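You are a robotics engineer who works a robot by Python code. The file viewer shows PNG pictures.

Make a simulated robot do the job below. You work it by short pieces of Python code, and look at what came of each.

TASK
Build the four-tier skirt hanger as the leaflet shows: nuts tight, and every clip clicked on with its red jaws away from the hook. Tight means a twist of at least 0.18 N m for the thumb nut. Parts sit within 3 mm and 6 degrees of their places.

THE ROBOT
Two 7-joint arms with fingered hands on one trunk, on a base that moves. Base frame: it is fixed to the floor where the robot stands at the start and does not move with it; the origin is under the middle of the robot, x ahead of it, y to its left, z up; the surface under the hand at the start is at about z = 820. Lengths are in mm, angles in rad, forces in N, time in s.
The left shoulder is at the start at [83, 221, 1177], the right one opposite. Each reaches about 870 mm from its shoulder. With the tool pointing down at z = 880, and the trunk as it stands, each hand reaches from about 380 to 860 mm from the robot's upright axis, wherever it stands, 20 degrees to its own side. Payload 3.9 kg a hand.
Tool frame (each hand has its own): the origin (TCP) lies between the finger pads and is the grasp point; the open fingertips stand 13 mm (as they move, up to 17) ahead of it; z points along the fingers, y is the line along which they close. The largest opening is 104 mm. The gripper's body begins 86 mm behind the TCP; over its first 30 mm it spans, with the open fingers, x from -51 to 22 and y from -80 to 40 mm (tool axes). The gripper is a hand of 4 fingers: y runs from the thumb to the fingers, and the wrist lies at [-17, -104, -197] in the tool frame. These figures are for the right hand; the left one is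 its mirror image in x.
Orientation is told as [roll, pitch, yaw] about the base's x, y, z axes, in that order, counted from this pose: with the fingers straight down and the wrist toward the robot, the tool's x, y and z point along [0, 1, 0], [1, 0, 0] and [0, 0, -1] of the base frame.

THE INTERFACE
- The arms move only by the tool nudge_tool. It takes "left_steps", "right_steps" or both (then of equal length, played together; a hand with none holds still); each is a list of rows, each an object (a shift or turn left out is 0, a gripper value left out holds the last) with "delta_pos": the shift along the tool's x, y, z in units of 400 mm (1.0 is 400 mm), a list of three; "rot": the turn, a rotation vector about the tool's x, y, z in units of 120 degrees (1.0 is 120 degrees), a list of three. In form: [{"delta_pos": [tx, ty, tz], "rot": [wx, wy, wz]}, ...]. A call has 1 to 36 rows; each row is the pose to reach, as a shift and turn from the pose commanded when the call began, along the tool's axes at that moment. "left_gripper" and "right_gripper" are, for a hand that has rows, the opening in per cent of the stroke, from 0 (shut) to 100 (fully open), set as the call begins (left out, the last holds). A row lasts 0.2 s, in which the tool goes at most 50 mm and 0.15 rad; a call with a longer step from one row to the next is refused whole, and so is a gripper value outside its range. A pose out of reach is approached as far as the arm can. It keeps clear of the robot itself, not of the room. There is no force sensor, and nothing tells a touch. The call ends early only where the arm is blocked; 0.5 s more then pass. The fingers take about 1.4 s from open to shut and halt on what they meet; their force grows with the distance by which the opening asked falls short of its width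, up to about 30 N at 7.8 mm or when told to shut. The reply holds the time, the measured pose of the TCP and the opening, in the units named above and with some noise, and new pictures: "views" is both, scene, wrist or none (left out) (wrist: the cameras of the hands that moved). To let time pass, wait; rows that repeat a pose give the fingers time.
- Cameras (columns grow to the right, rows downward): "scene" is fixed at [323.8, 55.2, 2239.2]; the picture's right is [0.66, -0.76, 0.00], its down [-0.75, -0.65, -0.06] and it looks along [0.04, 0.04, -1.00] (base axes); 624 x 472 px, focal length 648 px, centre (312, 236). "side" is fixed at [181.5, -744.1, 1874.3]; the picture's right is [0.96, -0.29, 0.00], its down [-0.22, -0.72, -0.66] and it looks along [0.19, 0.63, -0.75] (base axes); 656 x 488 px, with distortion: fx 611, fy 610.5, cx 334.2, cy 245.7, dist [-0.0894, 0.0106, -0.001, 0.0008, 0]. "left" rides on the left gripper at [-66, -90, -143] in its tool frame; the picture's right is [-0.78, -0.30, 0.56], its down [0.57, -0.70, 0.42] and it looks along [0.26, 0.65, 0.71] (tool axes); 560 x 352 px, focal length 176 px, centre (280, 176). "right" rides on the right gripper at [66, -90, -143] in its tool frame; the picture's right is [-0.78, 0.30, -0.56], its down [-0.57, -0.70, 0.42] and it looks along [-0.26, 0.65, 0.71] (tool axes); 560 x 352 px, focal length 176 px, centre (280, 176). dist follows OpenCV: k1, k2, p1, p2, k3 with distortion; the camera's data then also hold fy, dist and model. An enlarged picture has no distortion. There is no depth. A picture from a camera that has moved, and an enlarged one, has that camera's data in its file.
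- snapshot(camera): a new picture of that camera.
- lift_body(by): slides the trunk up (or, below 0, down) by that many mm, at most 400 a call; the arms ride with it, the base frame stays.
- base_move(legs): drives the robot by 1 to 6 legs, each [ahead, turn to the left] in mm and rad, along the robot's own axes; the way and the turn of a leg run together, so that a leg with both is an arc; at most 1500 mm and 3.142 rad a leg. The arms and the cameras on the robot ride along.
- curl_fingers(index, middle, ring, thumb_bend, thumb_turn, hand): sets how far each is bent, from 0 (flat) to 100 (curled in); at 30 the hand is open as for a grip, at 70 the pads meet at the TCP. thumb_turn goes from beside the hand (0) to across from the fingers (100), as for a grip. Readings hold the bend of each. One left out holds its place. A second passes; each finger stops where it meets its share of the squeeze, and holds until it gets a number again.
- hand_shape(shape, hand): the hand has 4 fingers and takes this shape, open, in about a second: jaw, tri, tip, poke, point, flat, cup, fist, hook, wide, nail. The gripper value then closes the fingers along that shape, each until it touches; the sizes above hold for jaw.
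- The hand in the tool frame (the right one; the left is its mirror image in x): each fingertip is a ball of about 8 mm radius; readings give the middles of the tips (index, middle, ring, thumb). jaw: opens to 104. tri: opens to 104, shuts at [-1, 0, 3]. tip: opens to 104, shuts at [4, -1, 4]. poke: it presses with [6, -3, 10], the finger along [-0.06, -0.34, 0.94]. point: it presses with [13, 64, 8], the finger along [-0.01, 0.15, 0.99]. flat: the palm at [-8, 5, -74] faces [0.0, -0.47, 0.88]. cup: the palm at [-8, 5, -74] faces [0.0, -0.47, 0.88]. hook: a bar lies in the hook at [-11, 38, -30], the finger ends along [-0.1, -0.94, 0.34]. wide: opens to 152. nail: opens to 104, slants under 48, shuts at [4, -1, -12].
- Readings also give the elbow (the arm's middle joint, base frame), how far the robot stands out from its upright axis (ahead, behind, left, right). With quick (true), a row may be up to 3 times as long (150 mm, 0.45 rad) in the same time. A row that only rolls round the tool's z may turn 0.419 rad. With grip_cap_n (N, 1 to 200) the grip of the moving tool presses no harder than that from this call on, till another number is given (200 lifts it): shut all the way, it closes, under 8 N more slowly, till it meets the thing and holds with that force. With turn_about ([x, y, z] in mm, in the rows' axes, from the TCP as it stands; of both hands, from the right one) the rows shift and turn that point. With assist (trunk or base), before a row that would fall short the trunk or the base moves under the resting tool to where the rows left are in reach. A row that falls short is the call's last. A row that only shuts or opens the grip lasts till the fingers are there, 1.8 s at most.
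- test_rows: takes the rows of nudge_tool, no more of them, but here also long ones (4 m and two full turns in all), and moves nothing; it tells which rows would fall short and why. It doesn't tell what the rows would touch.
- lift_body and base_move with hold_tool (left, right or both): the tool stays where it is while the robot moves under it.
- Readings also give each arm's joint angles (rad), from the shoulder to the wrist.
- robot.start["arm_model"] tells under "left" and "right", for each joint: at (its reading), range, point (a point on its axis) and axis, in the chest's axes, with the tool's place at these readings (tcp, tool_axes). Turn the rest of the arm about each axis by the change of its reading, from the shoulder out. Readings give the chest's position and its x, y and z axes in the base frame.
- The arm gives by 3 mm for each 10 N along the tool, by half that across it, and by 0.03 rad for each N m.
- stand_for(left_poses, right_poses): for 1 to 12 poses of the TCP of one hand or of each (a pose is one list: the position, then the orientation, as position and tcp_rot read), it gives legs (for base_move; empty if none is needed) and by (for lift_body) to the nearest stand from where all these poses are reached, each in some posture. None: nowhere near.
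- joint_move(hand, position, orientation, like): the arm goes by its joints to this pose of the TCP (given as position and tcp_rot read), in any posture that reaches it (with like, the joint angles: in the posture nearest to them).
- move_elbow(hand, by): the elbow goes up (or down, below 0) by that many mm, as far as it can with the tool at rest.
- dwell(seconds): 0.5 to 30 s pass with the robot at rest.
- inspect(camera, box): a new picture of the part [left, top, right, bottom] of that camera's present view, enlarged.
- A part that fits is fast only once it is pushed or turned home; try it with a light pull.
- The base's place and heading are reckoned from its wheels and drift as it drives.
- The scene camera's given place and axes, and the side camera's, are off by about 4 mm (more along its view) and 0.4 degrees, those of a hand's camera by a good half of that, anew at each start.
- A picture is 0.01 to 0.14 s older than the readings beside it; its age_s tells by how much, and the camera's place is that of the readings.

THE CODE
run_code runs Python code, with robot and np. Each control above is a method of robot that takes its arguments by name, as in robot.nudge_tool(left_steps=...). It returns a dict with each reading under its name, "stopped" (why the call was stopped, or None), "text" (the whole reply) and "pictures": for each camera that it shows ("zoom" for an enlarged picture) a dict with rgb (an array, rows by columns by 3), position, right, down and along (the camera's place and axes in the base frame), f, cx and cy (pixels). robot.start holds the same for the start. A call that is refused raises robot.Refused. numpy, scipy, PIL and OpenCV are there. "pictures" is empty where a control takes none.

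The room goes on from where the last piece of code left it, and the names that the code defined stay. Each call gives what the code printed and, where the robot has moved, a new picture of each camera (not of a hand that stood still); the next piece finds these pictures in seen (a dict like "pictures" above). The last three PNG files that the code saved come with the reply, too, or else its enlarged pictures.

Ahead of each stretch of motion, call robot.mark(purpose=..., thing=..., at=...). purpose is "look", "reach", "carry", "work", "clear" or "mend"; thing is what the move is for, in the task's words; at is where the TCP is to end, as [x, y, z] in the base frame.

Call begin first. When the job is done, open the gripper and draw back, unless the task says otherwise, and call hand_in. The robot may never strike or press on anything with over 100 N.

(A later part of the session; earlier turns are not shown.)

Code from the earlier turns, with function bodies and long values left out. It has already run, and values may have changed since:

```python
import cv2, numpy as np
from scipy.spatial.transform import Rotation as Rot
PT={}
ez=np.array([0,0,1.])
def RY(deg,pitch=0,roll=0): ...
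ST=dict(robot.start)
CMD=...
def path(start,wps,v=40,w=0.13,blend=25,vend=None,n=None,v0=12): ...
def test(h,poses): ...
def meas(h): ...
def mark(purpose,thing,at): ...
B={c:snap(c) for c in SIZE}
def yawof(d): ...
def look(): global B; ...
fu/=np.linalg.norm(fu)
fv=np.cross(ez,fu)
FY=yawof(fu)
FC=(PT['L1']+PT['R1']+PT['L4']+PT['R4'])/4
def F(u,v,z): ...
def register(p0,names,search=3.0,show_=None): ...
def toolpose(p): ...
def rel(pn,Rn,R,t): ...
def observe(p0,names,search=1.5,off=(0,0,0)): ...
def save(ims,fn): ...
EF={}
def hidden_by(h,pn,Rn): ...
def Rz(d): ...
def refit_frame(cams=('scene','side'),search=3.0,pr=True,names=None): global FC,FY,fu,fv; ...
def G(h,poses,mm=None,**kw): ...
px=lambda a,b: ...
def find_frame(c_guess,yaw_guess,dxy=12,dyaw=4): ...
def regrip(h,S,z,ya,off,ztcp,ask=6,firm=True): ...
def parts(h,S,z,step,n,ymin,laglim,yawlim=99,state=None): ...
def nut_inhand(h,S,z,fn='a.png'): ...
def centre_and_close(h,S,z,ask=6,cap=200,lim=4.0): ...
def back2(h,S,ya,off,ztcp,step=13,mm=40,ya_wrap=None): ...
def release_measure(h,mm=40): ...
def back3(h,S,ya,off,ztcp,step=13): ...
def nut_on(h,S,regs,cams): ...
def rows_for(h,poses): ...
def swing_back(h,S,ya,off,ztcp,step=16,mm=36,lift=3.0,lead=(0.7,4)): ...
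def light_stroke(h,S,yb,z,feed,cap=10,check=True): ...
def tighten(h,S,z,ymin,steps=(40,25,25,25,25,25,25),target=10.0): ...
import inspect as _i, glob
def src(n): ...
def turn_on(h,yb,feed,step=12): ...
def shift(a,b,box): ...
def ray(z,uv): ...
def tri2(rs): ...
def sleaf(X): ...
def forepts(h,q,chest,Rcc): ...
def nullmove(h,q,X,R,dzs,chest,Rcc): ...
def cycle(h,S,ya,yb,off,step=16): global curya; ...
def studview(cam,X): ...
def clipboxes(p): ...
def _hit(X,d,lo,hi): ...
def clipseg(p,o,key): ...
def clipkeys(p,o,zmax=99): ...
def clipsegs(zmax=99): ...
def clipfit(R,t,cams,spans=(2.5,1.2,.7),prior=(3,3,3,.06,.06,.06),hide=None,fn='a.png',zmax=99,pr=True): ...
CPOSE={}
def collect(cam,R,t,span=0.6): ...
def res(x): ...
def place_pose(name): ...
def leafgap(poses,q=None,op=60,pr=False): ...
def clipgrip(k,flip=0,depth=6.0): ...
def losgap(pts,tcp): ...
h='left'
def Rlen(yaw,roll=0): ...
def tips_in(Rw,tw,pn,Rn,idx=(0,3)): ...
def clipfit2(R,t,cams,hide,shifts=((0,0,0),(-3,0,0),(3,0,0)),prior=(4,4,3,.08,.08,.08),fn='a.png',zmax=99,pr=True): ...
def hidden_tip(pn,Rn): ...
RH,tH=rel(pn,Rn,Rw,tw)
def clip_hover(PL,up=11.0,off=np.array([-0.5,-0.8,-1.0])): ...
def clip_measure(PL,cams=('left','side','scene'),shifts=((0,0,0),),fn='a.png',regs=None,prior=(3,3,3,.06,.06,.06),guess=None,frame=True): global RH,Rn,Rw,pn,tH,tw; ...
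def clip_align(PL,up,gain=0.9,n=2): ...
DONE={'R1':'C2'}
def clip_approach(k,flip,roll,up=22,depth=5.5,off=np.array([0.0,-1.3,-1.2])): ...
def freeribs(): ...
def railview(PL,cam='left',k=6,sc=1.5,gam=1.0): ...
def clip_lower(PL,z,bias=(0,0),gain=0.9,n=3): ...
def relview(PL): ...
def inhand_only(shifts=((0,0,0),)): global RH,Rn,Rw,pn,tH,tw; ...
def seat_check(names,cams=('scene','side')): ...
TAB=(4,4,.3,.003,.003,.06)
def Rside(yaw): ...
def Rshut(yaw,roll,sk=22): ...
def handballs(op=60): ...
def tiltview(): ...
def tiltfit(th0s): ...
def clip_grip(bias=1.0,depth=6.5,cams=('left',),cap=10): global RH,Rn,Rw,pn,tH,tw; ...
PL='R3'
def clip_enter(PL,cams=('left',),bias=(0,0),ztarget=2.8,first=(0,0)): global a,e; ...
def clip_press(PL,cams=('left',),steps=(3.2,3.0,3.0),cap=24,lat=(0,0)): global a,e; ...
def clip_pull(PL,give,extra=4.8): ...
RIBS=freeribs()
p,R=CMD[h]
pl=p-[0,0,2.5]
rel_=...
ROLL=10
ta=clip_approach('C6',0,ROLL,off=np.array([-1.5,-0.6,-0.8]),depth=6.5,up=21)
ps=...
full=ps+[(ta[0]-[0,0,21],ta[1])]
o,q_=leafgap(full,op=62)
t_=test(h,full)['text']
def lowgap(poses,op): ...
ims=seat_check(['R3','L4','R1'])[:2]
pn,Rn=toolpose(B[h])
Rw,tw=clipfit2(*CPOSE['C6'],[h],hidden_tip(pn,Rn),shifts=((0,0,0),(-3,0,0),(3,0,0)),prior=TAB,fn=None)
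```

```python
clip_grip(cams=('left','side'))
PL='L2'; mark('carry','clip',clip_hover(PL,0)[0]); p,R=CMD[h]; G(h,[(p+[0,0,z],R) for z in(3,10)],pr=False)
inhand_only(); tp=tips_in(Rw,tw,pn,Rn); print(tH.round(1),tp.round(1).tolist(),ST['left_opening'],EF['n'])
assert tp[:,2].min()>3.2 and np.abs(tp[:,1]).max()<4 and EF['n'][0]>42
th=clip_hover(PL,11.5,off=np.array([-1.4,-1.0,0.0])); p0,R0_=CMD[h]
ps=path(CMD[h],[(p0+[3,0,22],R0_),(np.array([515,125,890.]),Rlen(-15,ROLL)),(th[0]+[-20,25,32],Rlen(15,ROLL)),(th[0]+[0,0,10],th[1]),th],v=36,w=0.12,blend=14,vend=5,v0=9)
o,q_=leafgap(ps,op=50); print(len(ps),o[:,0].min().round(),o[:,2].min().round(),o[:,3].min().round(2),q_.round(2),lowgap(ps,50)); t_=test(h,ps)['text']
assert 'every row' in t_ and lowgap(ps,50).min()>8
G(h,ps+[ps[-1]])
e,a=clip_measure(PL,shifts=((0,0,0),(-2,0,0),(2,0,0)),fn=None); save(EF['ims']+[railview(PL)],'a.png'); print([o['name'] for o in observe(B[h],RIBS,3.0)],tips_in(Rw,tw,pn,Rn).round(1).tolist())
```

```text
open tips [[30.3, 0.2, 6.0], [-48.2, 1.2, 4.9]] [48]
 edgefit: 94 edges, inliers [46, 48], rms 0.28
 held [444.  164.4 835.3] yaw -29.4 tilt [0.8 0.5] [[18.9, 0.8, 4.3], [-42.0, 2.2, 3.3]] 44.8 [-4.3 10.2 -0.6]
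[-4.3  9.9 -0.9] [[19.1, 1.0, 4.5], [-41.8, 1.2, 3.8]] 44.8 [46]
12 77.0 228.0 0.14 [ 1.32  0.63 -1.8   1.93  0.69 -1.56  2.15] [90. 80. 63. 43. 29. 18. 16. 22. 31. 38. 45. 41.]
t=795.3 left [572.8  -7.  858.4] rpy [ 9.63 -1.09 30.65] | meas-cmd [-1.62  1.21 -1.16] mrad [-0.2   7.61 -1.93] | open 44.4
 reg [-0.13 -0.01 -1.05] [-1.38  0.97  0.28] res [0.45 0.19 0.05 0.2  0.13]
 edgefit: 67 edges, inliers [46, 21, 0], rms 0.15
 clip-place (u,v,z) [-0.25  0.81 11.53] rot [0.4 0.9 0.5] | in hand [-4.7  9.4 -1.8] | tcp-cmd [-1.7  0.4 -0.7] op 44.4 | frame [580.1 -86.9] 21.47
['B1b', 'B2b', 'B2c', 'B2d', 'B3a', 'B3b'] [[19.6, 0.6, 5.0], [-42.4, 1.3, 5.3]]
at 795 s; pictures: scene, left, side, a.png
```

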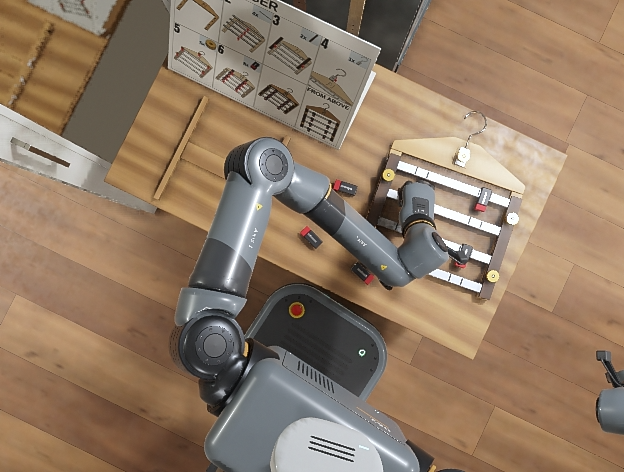

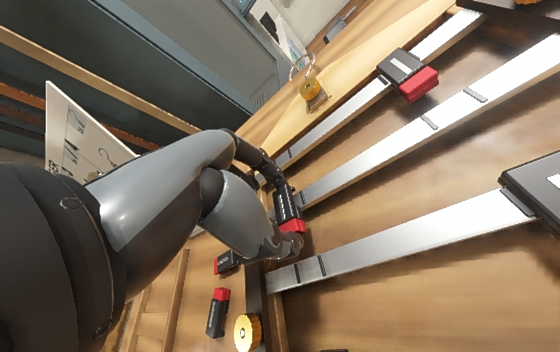

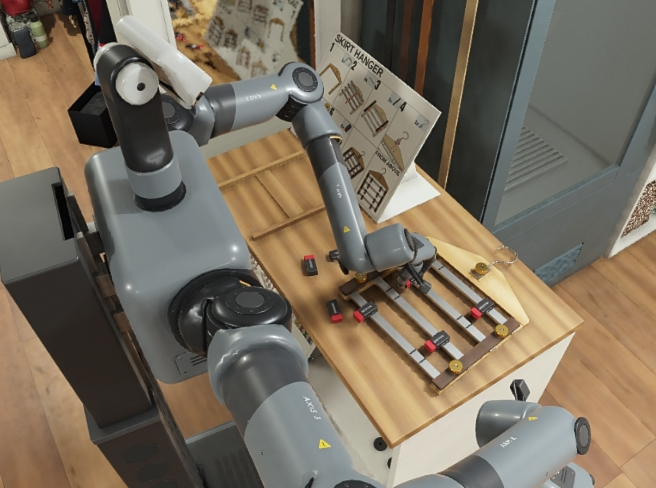

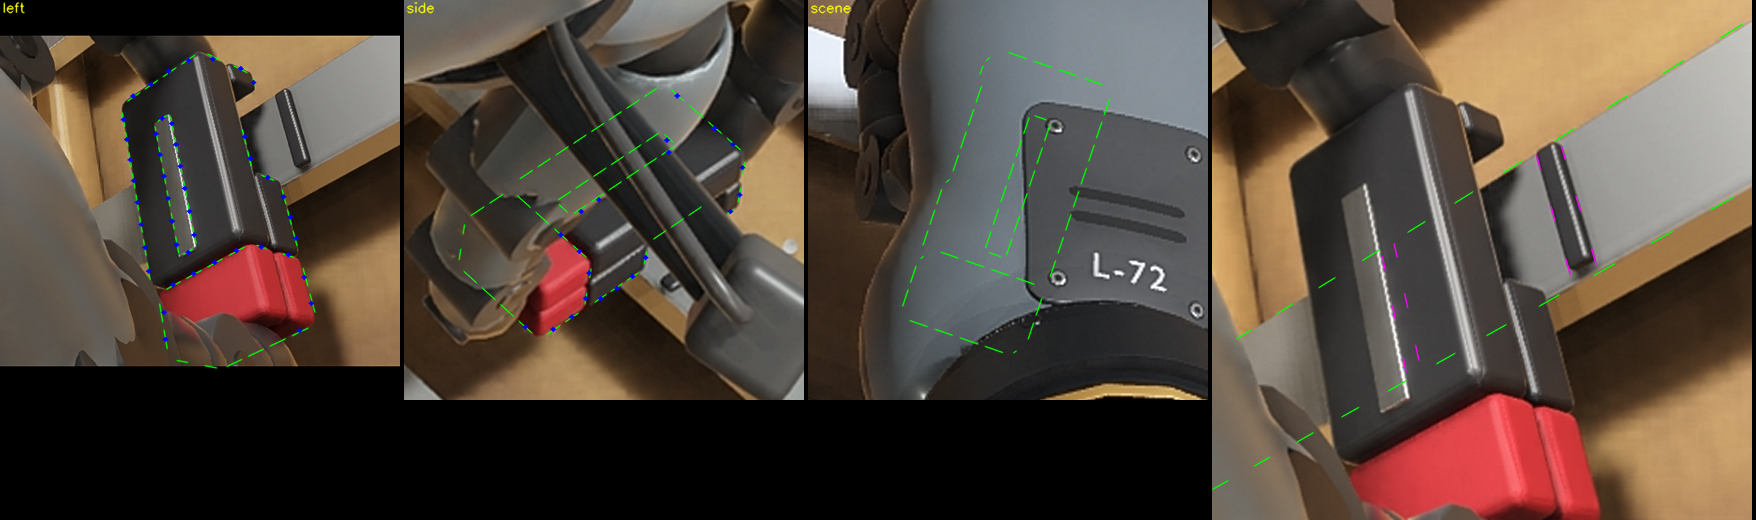

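```python
def clip_measure(PL,cams=('left',),shifts=((0,0,0),),fn=None,prior=(3,3,3,.06,.06,.06),guess=None,frame=True):
    global Rw,tw,RH,tH,pn,Rn,LOC
    look()
    if frame: refit_frame(names=RIBS,pr=False)
    pn,Rn=register(B[h],RIBS,3.0); hide=hidden_tip(pn,Rn) if ST['left_shape']=='tip' else hidden_by(h,pn,Rn)
    R_,t_=guess or (Rn@RH,pn+Rn@tH)
    Rw,tw=clipfit2(R_,t_,list(cams),hide,shifts=shifts,fn=fn,prior=prior); RH,tH=rel(pn,Rn,Rw,tw); Rt,tt=place_pose(PL)
    own=['B'+PL[1]+c for c in('ab' if PL[0]=='L' else 'cd')]; ob=[o['Y']-PT[o['name']] for o in observe(B[h],own,2.0)]; ob=[d for d in ob if np.linalg.norm(d)<1.2]
    LOC=np.mean(ob,0)*[1,1,0] if ob else np.zeros(3); tw=tw-LOC
    e=(tw-tt)@np.c_[fu,fv,ez]; a=np.degrees(Rot.from_matrix(Rw@Rt.T).as_rotvec()@np.c_[fu,fv,ez])
    print(' clip-place (u,v,z)',e.round(2),'rot',a.round(1),'own rib',len(ob),(LOC@np.c_[fu,fv]).round(2),'| in hand',tH.round(1),'| tcp-cmd',(pn-CMD[h][0]).round(1),'op',ST['left_opening'],'| frame',FC[:2].round(1),round(FY,2)); return e,a
e,a=clip_measure(PL,frame=False)
clip_align(PL,8.7,gain=0.8)
e,a=clip_measure(PL); save(EF['ims']+[railview(PL)],'a.png')
```

```text
reg [-0.14 -0.01 -1.04] [-1.38  0.99  0.27] res [0.46 0.19 0.06 0.19 0.13]
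 edgefit: 47 edges, inliers [47], rms 0.11
 clip-place (u,v,z) [ 0.42  1.15 11.03] rot [-0.1  0.2  0.1] own rib 1 [-0.24  0.14] | in hand [-4.4  9.9 -1.2] | tcp-cmd [-1.7  0.4 -0.7] op 44.4 | frame [580.1 -86.9] 21.47
 reg [-0.58 -0.79  0.83] [-1.17  0.49  0.18] res [0.36 0.68 0.2  0.1  0.26 0.21]
 edgefit: 47 edges, inliers [47], rms 0.11
 clip-place (u,v,z) [ 0.58 -1.41  9.39] rot [-0.1 -0.3  1. ] own rib 1 [-0.66  0.13] | in hand [-4.7  9.8 -1.3] | tcp-cmd [-1.1 -0.8 -0.5] op 44.4 | frame [580.1 -86.9] 21.47
at 796 s; pictures: scene, side, a.png
```

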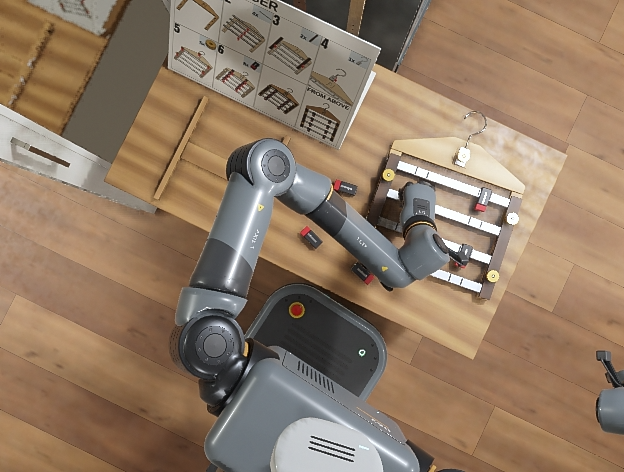

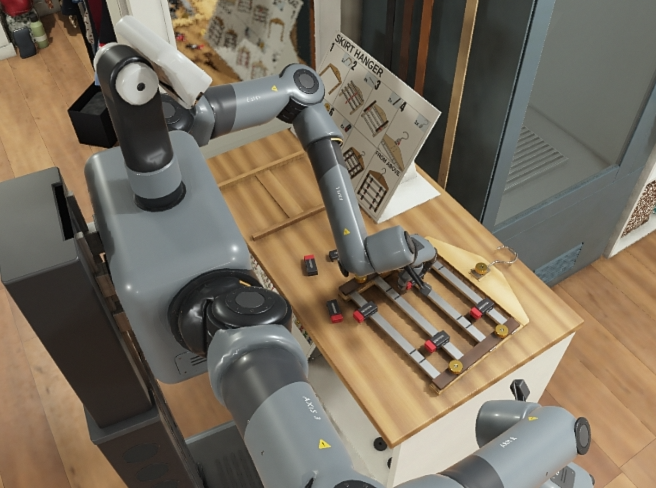

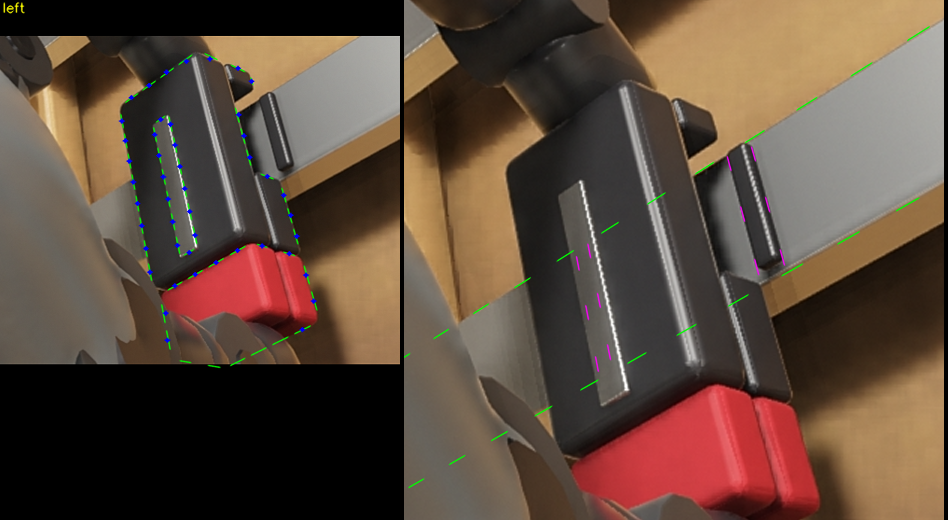

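```python
_s=_i.getsource(clip_measure).replace("LOC=np.mean(ob,0)*[1,1,0] if ob","LOC=fv*(np.mean(ob,0)@fv) if ob"); open('lib24.py','w').write(_s); exec(compile(_s,'lib24.py','exec'))
mark('work','clip',CMD[h][0]-[0,0,9])
clip_enter(PL,first=(0.1,0.8))
```

```text
reg [-0.15  0.37  0.34] [0.   0.2  0.23] res [0.47 0.91 0.18 0.11 0.25 0.19]
 edgefit: 45 edges, inliers [45], rms 0.10
 clip-place (u,v,z) [-0.61 -0.54  7.2 ] rot [0.4 0.7 0.3] own rib 1 [0.   0.16] | in hand [-4.7  9.5 -1.5] | tcp-cmd [-1.5 -0.8  0.7] op 39.7 | frame [580.1 -86.9] 21.47
Traceback (most recent call last):
  File "code284", line 4, in <module>
    clip_enter(PL,first=(0.1,0.8))
    ~~~~~~~~~~^^^^^^^^^^^^^^^^^^^^
  File "code277", line 7, in clip_enter
    if e[2]>7.0 or abs(a[2])>2.5: save(ims,'a.png'); raise RuntimeError('slot did not go on')
                                                     ^^^^^^^^^^^^^^^^^^^^^^^^^^^^^^^^^^^^^^^^
RuntimeError: slot did not go on
at 797 s; pictures: scene, left, side, a.png
```

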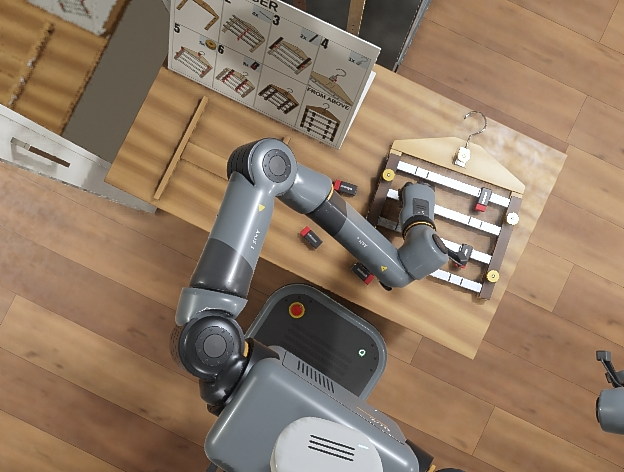

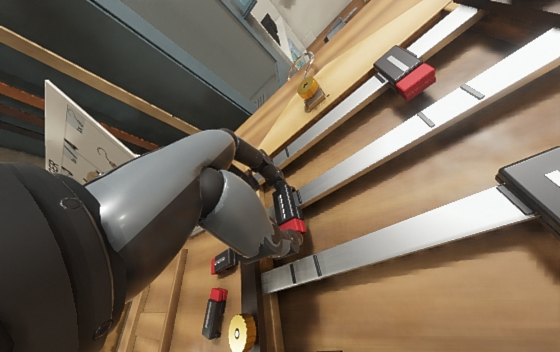

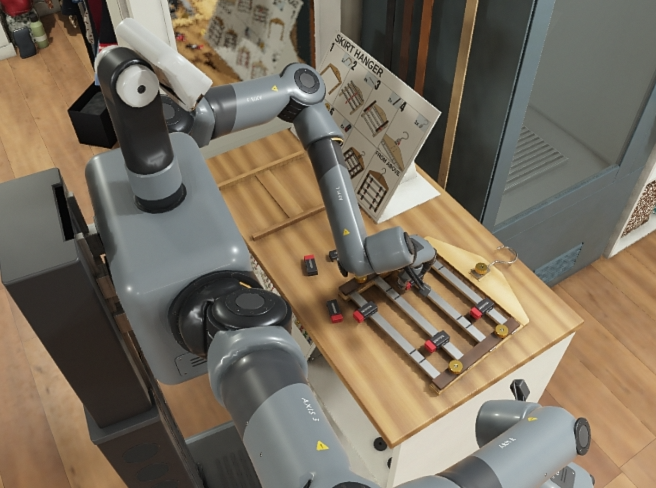

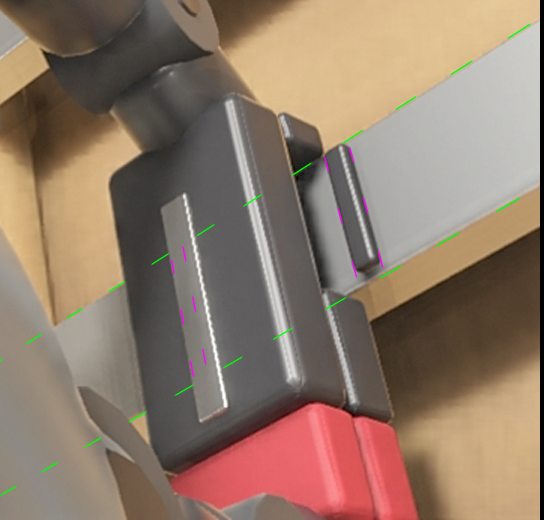

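```python
p,R=CMD[h]; G(h,[(p+fu*0.8+fv*0.3+[0,0,0.3],R),(p+fu*0.8+fv*0.3-[0,0,1.2],R)],pr=False)
e,a=clip_measure(PL); ims=[railview(PL,gam=.7)]
if e[2]<6.6:
    clip_lower(PL,2.8,bias=(e[0]*0.7,0),gain=0.6,n=2); e,a=clip_measure(PL); ims+=[railview(PL,gam=.7)]
save(ims,'a.png')
```

```text
reg [-0.08 -0.09  0.13] [-0.24 -0.41  0.12] res [0.48 0.51 0.24 0.1  0.22 0.16]
 edgefit: 47 edges, inliers [47], rms 0.11
 clip-place (u,v,z) [-0.47 -0.35  6.83] rot [ 0.4 -0.7  0.3] own rib 1 [0.   0.11] | in hand [-4.6  9.  -2.3] | tcp-cmd [-1.6 -0.8  0.8] op 40.8 | frame [580.1 -86.9] 21.47
at 798 s; pictures: scene, side, a.png
```

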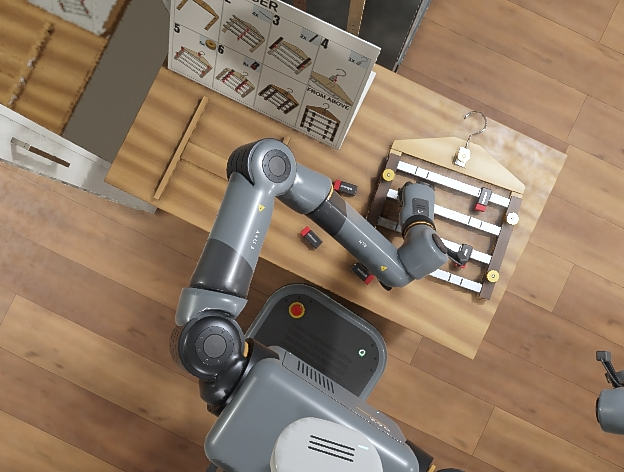

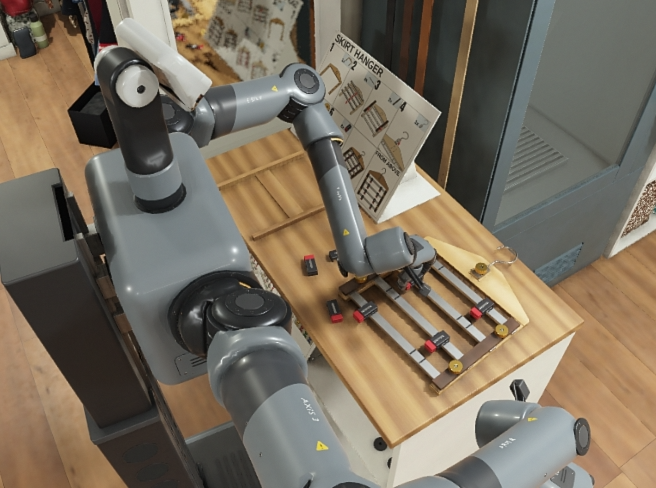

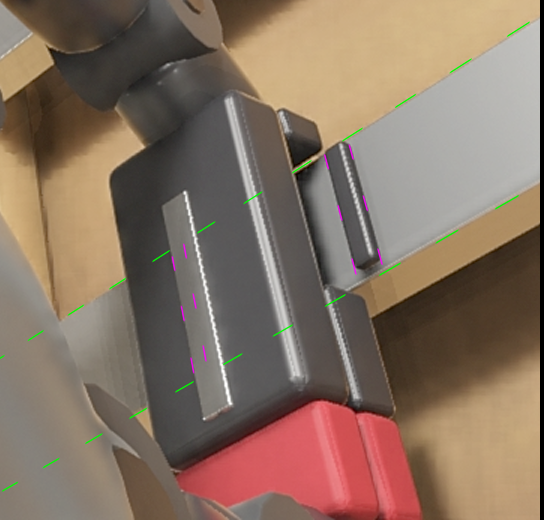

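```python
p,R=CMD[h]; G(h,[(p+fu*0.4+[0,0,1.6],R),(p+fu*0.9+[0,0,1.4],R),(p+fu*0.9-[0,0,0.8],R)],pr=False)
e,a=clip_measure(PL); ims=[railview(PL,gam=.7)]
if e[2]<6.5:
    clip_lower(PL,2.8,bias=(e[0],0),gain=0.6,n=2); e,a=clip_measure(PL); ims+=[railview(PL,gam=.7)]
save(ims,'a.png')
```

```text
reg [0.47 0.17 0.44] [-0.98 -0.28  0.03] res [0.59 0.25 0.19 0.13 0.16 0.16]
 edgefit: 44 edges, inliers [44], rms 0.08
 clip-place (u,v,z) [ 0.69 -0.31  3.98] rot [0.  0.7 0.8] own rib 1 [0.   0.02] | in hand [-4.7  9.8 -1.1] | tcp-cmd [-2.  -1.3 -0.1] op 40.2 | frame [580.1 -86.9] 21.47
 reg [ 0.31 -0.92  0.51] [-1.39  0.53  0.89] res [0.49 0.28 0.19 0.06 0.21 0.18]
 edgefit: 44 edges, inliers [44], rms 0.12
 clip-place (u,v,z) [0.89 0.06 3.2 ] rot [-0.2  0.4 -0. ] own rib 1 [0.   0.04] | in hand [-4.7  9.2 -1.1] | tcp-cmd [-1.4 -0.8  0.3] op 38.2 | frame [580.1 -86.9] 21.47
at 800 s; pictures: scene, side, a.png
```

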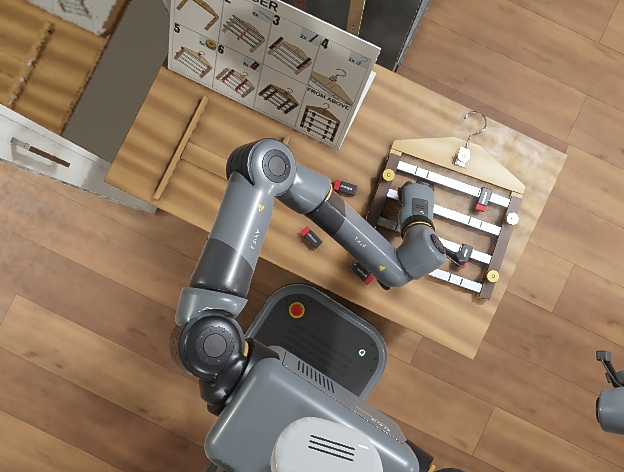

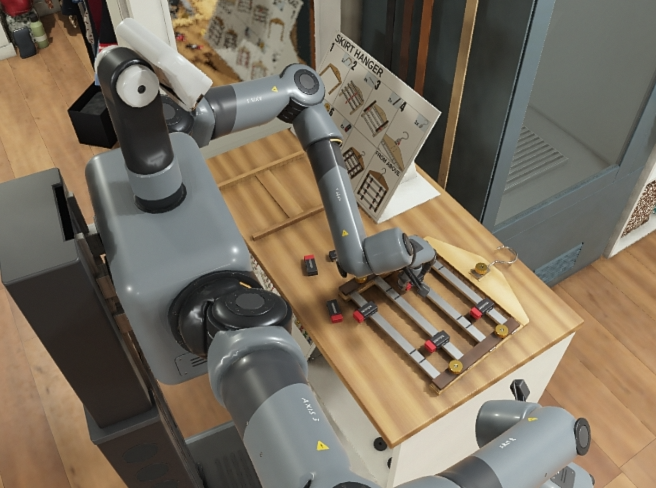

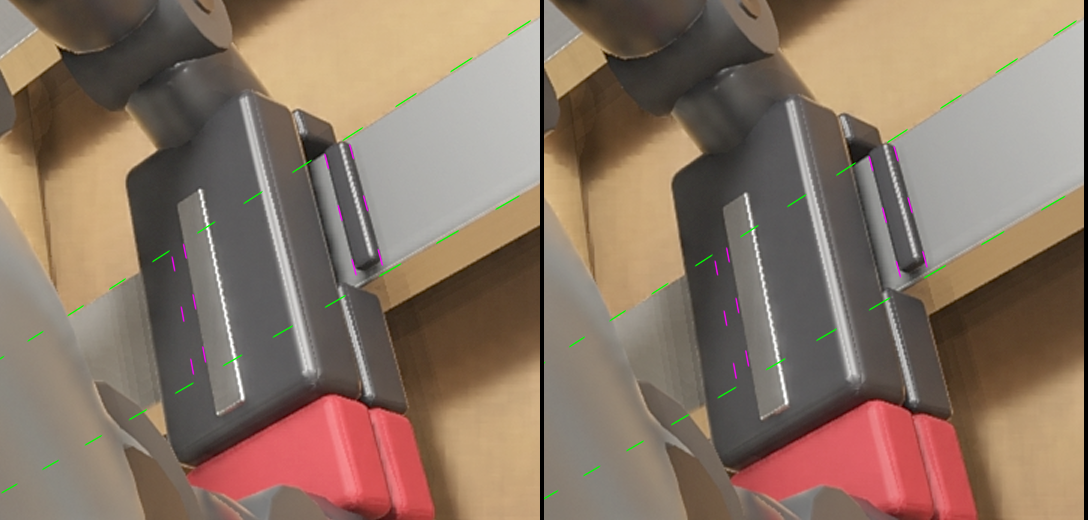

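```python
ims=clip_press(PL,steps=(3.6,3.2,3.0),cap=22,lat=(-0.4,-0.3))
```

```text
reg [0.29 0.92 0.17] [-1.42  0.93  0.21] res [0.6  0.2  0.03 0.11 0.12]
 edgefit: 46 edges, inliers [46], rms 0.10
 clip-place (u,v,z) [ 0.38 -0.12  0.58] rot [ 0.4 -0.4 -0.4] own rib 0 [0. 0.] | in hand [-4.3  9.8 -1.2] | tcp-cmd [-1.8 -1.3  1. ] op 38.2 | frame [580.1 -86.9] 21.48
   tips [[14.6, 2.2, 5.3], [-39.8, 1.3, 4.9]] meas-cmd [-2.6 -0.8 -0.5]
 reg [-0.75  0.27  0.77] [ 0.11  0.39 -0.09] res [0.51 0.28 0.08 0.09 0.09]
 edgefit: 45 edges, inliers [45], rms 0.11
 clip-place (u,v,z) [ 0.67  0.2  -0.06] rot [ 0.4  0.  -1.6] own rib 0 [0. 0.] | in hand [-3.9  9.8 -1.7] | tcp-cmd [-1.5 -1.2  3. ] op 36.4 | frame [580.1 -86.9] 21.47
   tips [[14.7, 2.2, 5.7], [-38.5, 0.3, 4.1]] meas-cmd [-2.3 -1.5  2.5]
 reg [ 0.18 -0.21  0.39] [-1.58 -0.37 -0.16] res [0.66 0.16 0.05 0.11 0.11]
 edgefit: 46 edges, inliers [46], rms 0.12
 clip-place (u,v,z) [ 0.72  0.32 -0.18] rot [ 0.4 -0.  -1.6] own rib 0 [0. 0.] | in hand [-3.4 10.1 -2.3] | tcp-cmd [-1.5 -1.6  5.2] op 35.4 | frame [580.2 -87. ] 21.46
   tips [[14.5, 2.6, 6.3], [-38.7, 0.9, 4.8]] meas-cmd [-1.1 -0.3  3.9]
at 802 s; pictures: scene, left, side, a.png
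```

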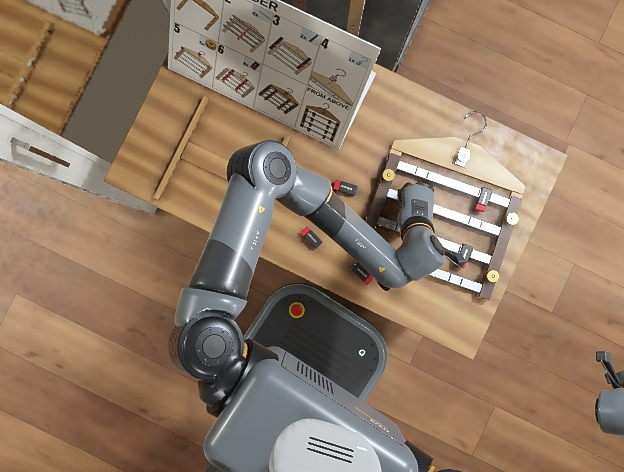

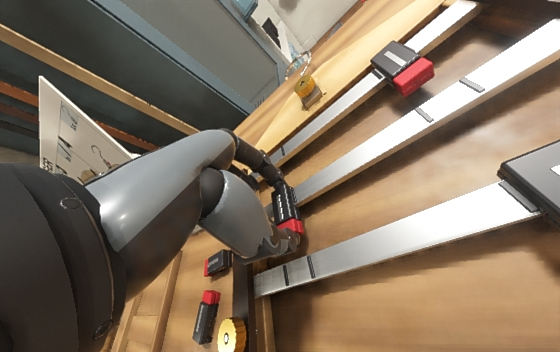

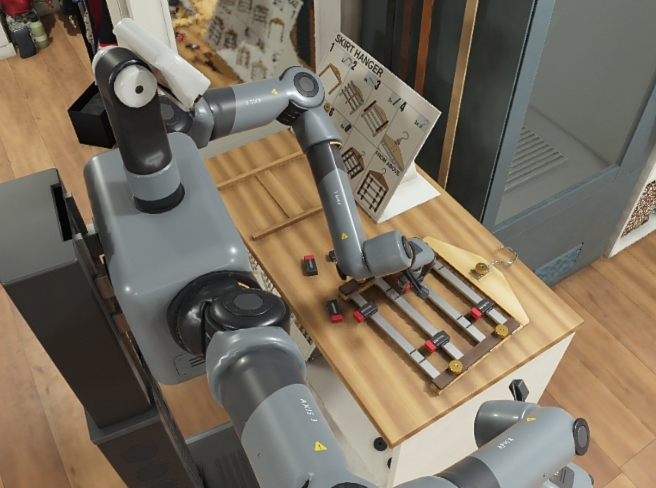

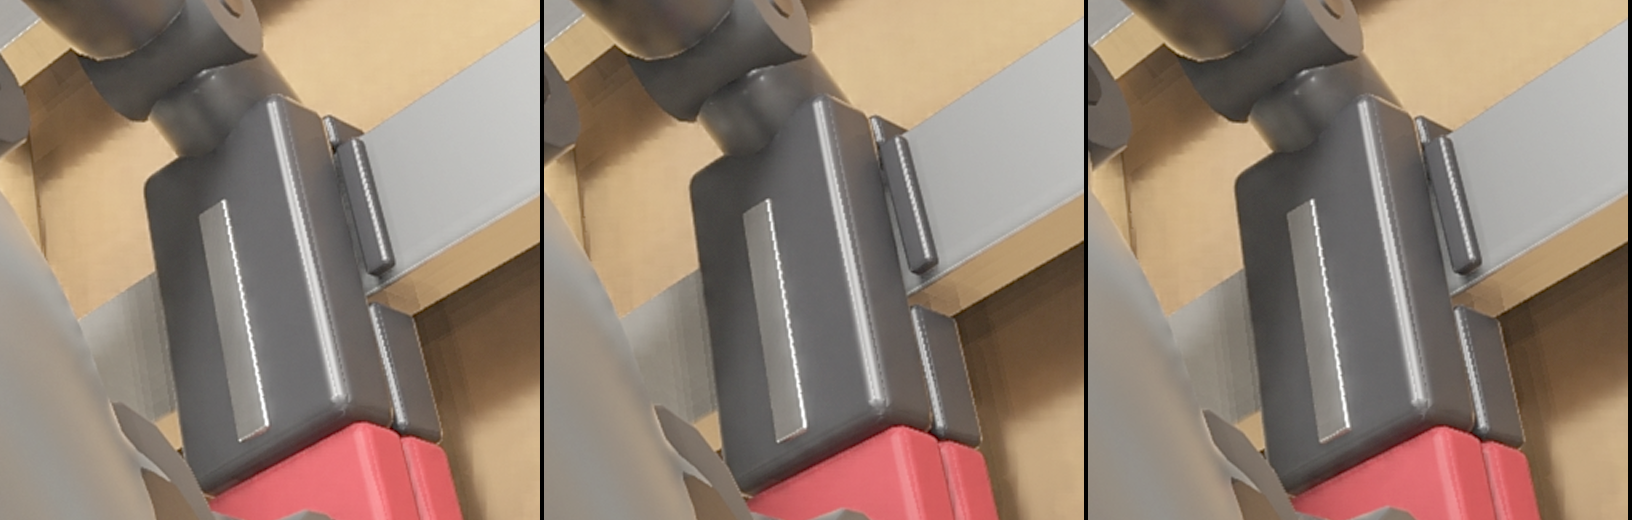

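```python
p,R=CMD[h]; G(h,[(p+[0,0,1.0],R),(p+[0,0,2.5],R)],41,grip_cap_n=200,pr=False)
inhand_only(((0,0,0),(0,0,-2))); give=(meas(h)[0][2]+pn[2])/2-CMD[h][0][2]+0.5; print(tips_in(Rw,tw,pn,Rn).round(1).tolist(),ST['left_opening'],give)
rose=clip_pull(PL,max(give,0),extra=5.5); print(tips_in(Rw,tw,pn,Rn).round(1).tolist())
```

```text
[[17.5, 1.3, 9.7], [-41.1, 0.2, 8.8]] 41.9 -1.0133285681805546
pulled [-1.9  0.4 -2. ] [-5.2 10.2 -0.5] 41.2 clip rose 0.2
[[17.0, 0.8, 4.0], [-40.5, -0.2, 4.2]]
at 804 s; pictures: scene, left, side, a.png
```

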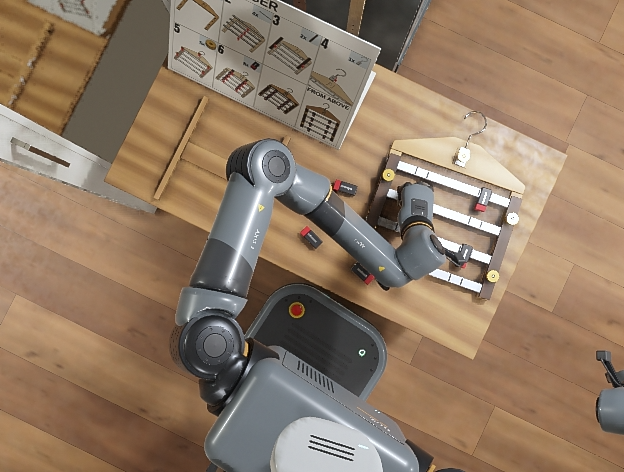

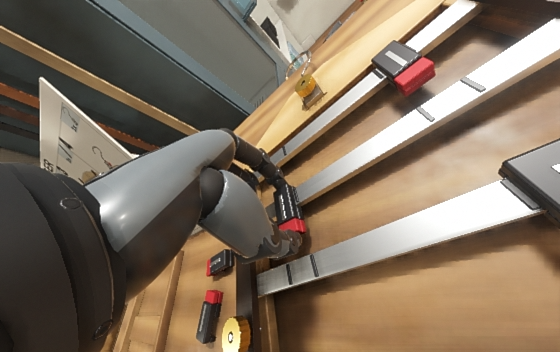

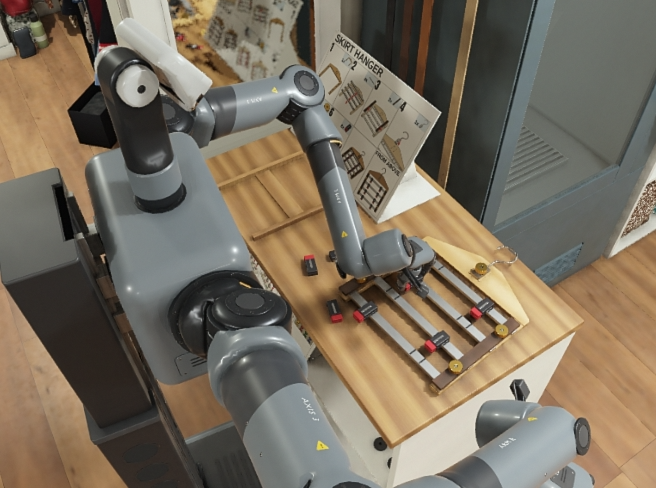

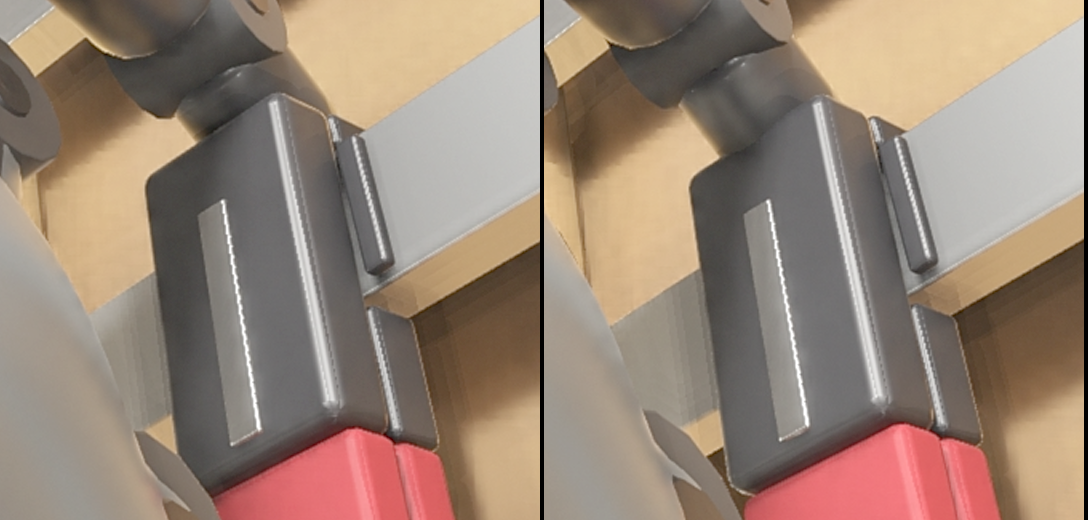

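```python
p,R=CMD[h]; G(h,[(p-[0,0,1.5],R),(p-[0,0,2.2],R)],0,grip_cap_n=16,pr=False)
inhand_only(((0,0,0),(0,0,-2))); print(tips_in(Rw,tw,pn,Rn).round(1).tolist(),ST['left_opening'])
rose=clip_pull(PL,0.5,extra=5.5); print(tips_in(Rw,tw,pn,Rn).round(1).tolist())
```

```text
[[16.2, 0.0, 5.4], [-39.4, 0.4, 4.0]] 39.7
pulled [-1.6 -0.4 -3.5] [-4.7 10.1  0.2] 39.6 clip rose 1.9
[[16.2, -0.1, 4.6], [-39.4, 0.7, 3.0]]
at 806 s; pictures: scene, side, a.png
```

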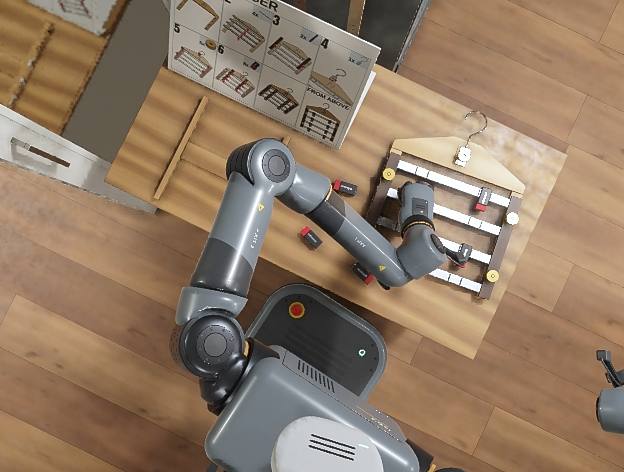

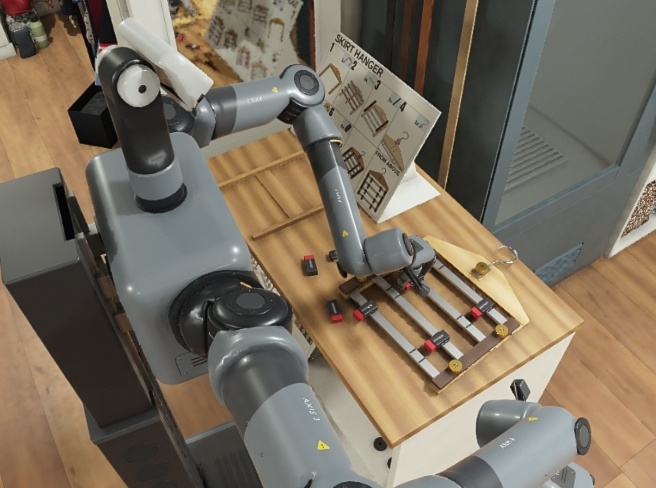

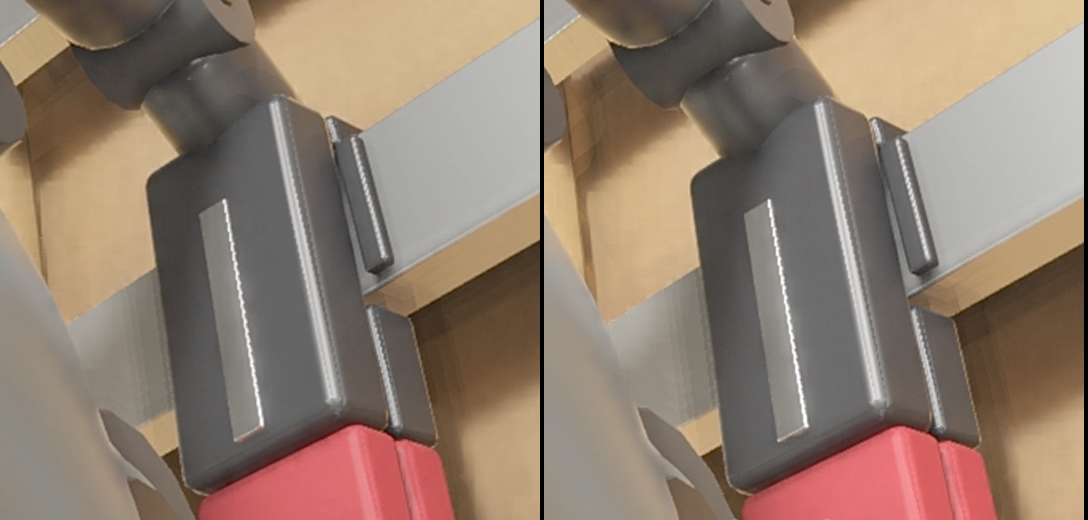

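```python
DONE['L2']='C6'; RIBS=freeribs()
PINCHW=np.array([-3.85,0,3.35]); XG=-17.0
def Rwid(dirn,roll=0): return Rz(dirn)@Rot.from_euler('x',roll,degrees=True).as_matrix()@Rz(14)@RY(0)
def wid_tool(R,t,side,roll,depth=6.0):
    Rg=Rwid(yawof(R[:,0])+90*side,roll); return t+R@np.array([XG,0,depth])-Rg@PINCHW,Rg
look(); 
for k in('C4','C5','C7','C8'):
    R,t=CPOSE[k]; t=np.r_[t[:2],836.35]; R_,t_=clipfit2(R,t,['scene'],None,prior=(3,3,.01,.001,.001,.06),fn=None,pr=False); print(k,(t_-t).round(1),EF['n'])
    CPOSE[k]=(R_,t_) if EF['n'][0]>38 else (R,t)
q0=np.array([1.42,1.0,-2.1,1.7,-0.7,0.9,1.2]); ch=np.array(ST['chest position'])
def posture(p,R,yw,q=q0):
    qq=q.copy(); ps=path((np.array([464,20,880.]),RY(-120)),[(p+[0,0,30],RY((yw-120)/2)),(p,R)],v=25)
    o,qq=leafgap(ps,qq,op=36); return 'leaf %.0f/%.0f'%(o[-3:,0].min(),o[-3:,2].min()),'margin %.2f'%o[-1,3],qq.round(2)
for k,side,yw in(('C5',1,-73),('C5',-1,-253),('C8',1,-167),('C7',-1,-170),('C4',-1,-143)):
    for roll in(0,-10):
        p,R=wid_tool(*CPOSE[k],side,roll); print(k,side,roll,*posture(p,R,yw))
for nm,side,yw in(('L3',1,-234),('R4',1,-234),('L3',-1,-54),('R4',-1,-54),('R2',-1,-54),('L1',-1,-54)):
    for roll in(0,-10):
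        p,R=wid_tool(*place_pose(nm),side,roll); print(nm,side,roll,*posture(p,R,yw),lowgap([(p,R)],36))
```

```text
C4 [-0.4  0.4 -0. ] [50]
C5 [-5.   0.9 -0. ] [11]
C7 [-0.  -0.1  0. ] [33]
C8 [ 0.   0.4 -0. ] [41]
C5 1 0 leaf 105/137 margin 0.50 [ 1.26  1.39 -2.07  1.89 -0.51  0.36  1.39]
C5 1 -10 leaf 95/120 margin 0.45 [ 1.33  1.29 -2.12  1.77 -0.49  0.54  1.53]
C5 -1 0 leaf 109/171 margin 0.41 [ 1.64  0.7  -2.16  1.74 -1.59  1.36 -0.11]
C5 -1 -10 leaf 109/193 margin 0.39 [ 1.66  0.7  -2.18  1.85 -1.74  1.31  0.13]
C8 1 0 leaf 196/185 margin 0.52 [ 1.49  0.63 -2.05  1.63 -0.86  1.07  0.91]
C8 1 -10 leaf 218/201 margin 0.47 [ 1.56  0.51 -2.09  1.58 -0.87  1.12  1.06]
C7 -1 0 leaf 141/113 margin 0.44 [ 1.46  1.02 -2.13  1.76 -1.01  1.15  0.66]
C7 -1 -10 leaf 146/121 margin 0.42 [ 1.51  0.92 -2.15  1.75 -1.08  1.18  0.87]
C4 -1 0 leaf 35/19 margin 0.53 [ 1.37  0.92 -2.03  1.29 -0.69  1.23  0.7 ]
C4 -1 -10 leaf 38/11 margin 0.47 [ 1.43  0.81 -2.09  1.23 -0.72  1.29  0.85]
L3 1 0 leaf 196/266 margin 0.50 [ 1.65  0.26 -2.07  1.23 -1.15  1.5   0.02] [3.]
L3 1 -10 leaf 197/288 margin 0.46 [ 1.71  0.23 -2.11  1.32 -1.22  1.42  0.21] [3.]
R4 1 0 leaf 347/404 margin 0.14 [ 1.63 -0.26 -2.09  0.65 -0.95  1.67 -0.03] [2.]
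R4 1 -10 leaf 348/418 margin 0.14 [ 1.67 -0.27 -2.07  0.75 -1.07  1.61  0.16] [2.]
L3 -1 0 leaf 182/151 margin 0.23 [ 1.64  0.88 -2.34  1.93 -0.49 -0.16  2.12] [-1.]
L3 -1 -10 leaf 167/134 margin 0.34 [ 1.54  0.92 -2.22  1.82 -0.46  0.09  2.12] [1.]
R4 -1 0 leaf 312/261 margin 0.21 [ 1.87  0.32 -2.36  1.8  -0.22 -0.31  2.4 ] [4.]
R4 -1 -10 leaf 297/246 margin 0.30 [ 1.73  0.42 -2.27  1.7  -0.3  -0.08  2.41] [3.]
R2 -1 0 leaf 230/180 margin 0.33 [ 1.65  0.45 -2.23  1.4  -0.36  0.06  2.29] [3.]
R2 -1 -10 leaf 219/170 margin 0.43 [ 1.56  0.46 -2.14  1.27 -0.29  0.29  2.23] [3.]
L1 -1 0 leaf 88/51 margin 0.46 [ 1.47  0.87 -2.11  1.49 -0.39  0.21  1.93] [-1.]
L1 -1 -10 leaf 72/34 margin 0.49 [ 1.43  0.82 -2.07  1.34 -0.31  0.44  1.95] [1.]
at 806 s; pictures: 12312_zoom.png, 12313_zoom.png, 12314_zoom.png
```

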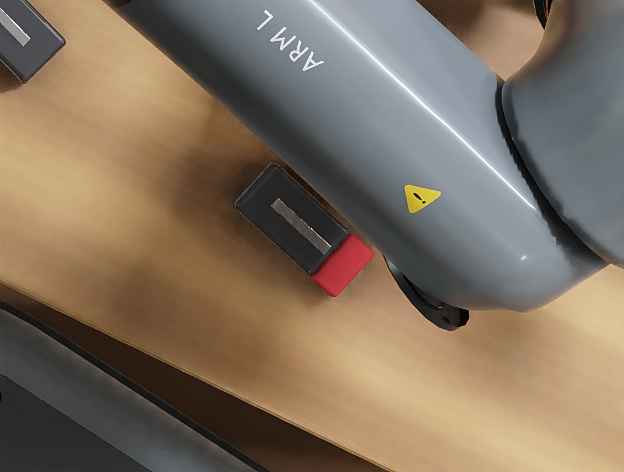

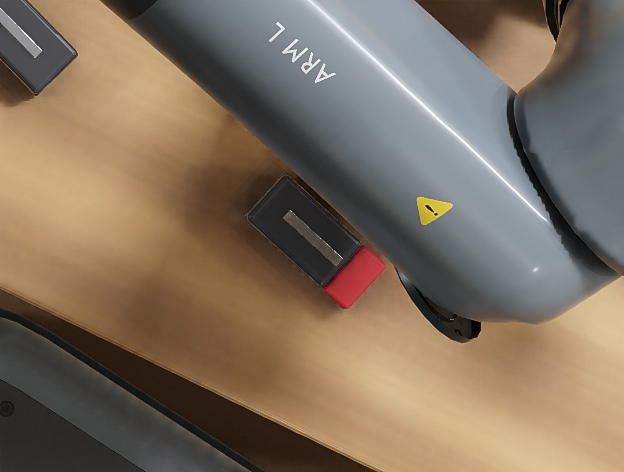

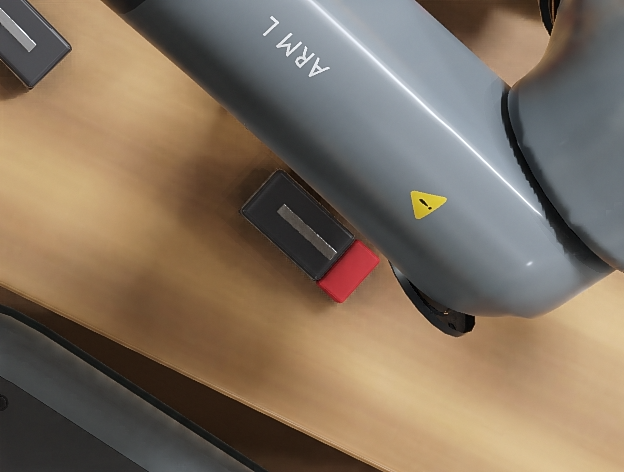

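```python
def wid_approach(k,side,roll,up=20,off=np.array([-1.5,-0.6,-0.8])):
    p,R=wid_tool(*CPOSE[k],side,roll); return p-off+[0,0,up],R
p,R=CMD[h]; pl=p-[0,0,4.0]; SIDE=1; ROLL=0; ta=wid_approach('C5',SIDE,ROLL)
rel_=[(pl,R),(pl+[0,0,0.5],R)]
ps=rel_+path(rel_[-1],[(pl+[0,0,45],R),(np.array([560,55,892.]),RY(-25)),(np.array([505,95,885.]),RY(-62)),(ta[0]+[3,0,16],ta[1]),ta],v=40,w=0.14,blend=16,vend=6,v0=7)
full=ps+[(ta[0]-[0,0,20],ta[1])]; o,q_=leafgap(full,op=62); print(len(ps),'hand',o[:,0].min().round(),'fore',o[:,2].min().round(),'margin',o[:,3].round(2),q_.round(2),lowgap(ps,62)); t_=test(h,full)['text']; assert 'every row' in t_ and lowgap(ps[5:],62).min()>5
mark('clear','clip',pl+[0,0,45]); G(h,[(p-[0,0,2.2],R),(pl,R)],pr=False); G(h,ps[:5],61,grip_cap_n=200,pr=False)
mark('reach','clip',ta[0]-[0,0,20]); G(h,ps[5:],35); print(ST['left_joint angles'],ST['left_elbow'])
look(); refit_frame(names=RIBS); ims=seat_check(['L2'])[:2]
pn,Rn=toolpose(B[h]); Rw,tw=clipfit2(*CPOSE['C5'],[h],hidden_tip(pn,Rn),shifts=((0,0,0),(-3,0,0),(3,0,0),(0,2.5,0),(0,-2.5,0)),prior=TAB,fn=None); print(tw-CPOSE['C5'][1],yawof(Rw[:,0]),tips_in(Rw,tw,pn,Rn).round(1))
save(ims+EF['ims'],'a.png')
```

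```text
20 hand 104.0 fore 150.0 margin [0.45 0.45 0.44 0.41 0.45 0.39 0.35 0.33 0.32 0.32 0.33 0.34 0.34 0.35 0.24 0.09 0.05 0.07 0.11 0.15 0.21] [ 1.48  1.33 -2.36  1.96 -0.1   0.28  1.05] [-2. -2.  1. 22. 31. 33. 33. 32. 32. 31. 28. 25. 24. 26. 25. 23. 22. 26. 23. 19.]
t=812.6 left [463.3 118.7 853.1] rpy [ -0.11  -0.11 -72.99] | meas-cmd [-1.92 -0.11 -1.4 ] mrad [-2.5   1.33  2.61] | open 35.2
[1.639, 1.335, -2.498, 2.028, 0.04, 0.271, 0.955] [271.2, 356.1, 1318.9]
 frame moved [ 0.23  0.71 -0.2 ] inliers 16/16 now [580.4 -86.2] 21.27
L2 [ 0.4  -0.1   0.22] [ 0.7 -0.1 -1.8] [50, 52]
 edgefit: 46 edges, inliers [46], rms 0.10
[ 0.4   0.47 -0.11] -176.88175463798044 [[-17.9 -24.3 -14. ]
 [-14.4  25.7 -14.8]]
at 813 s; pictures: scene, left, side, a.png
```

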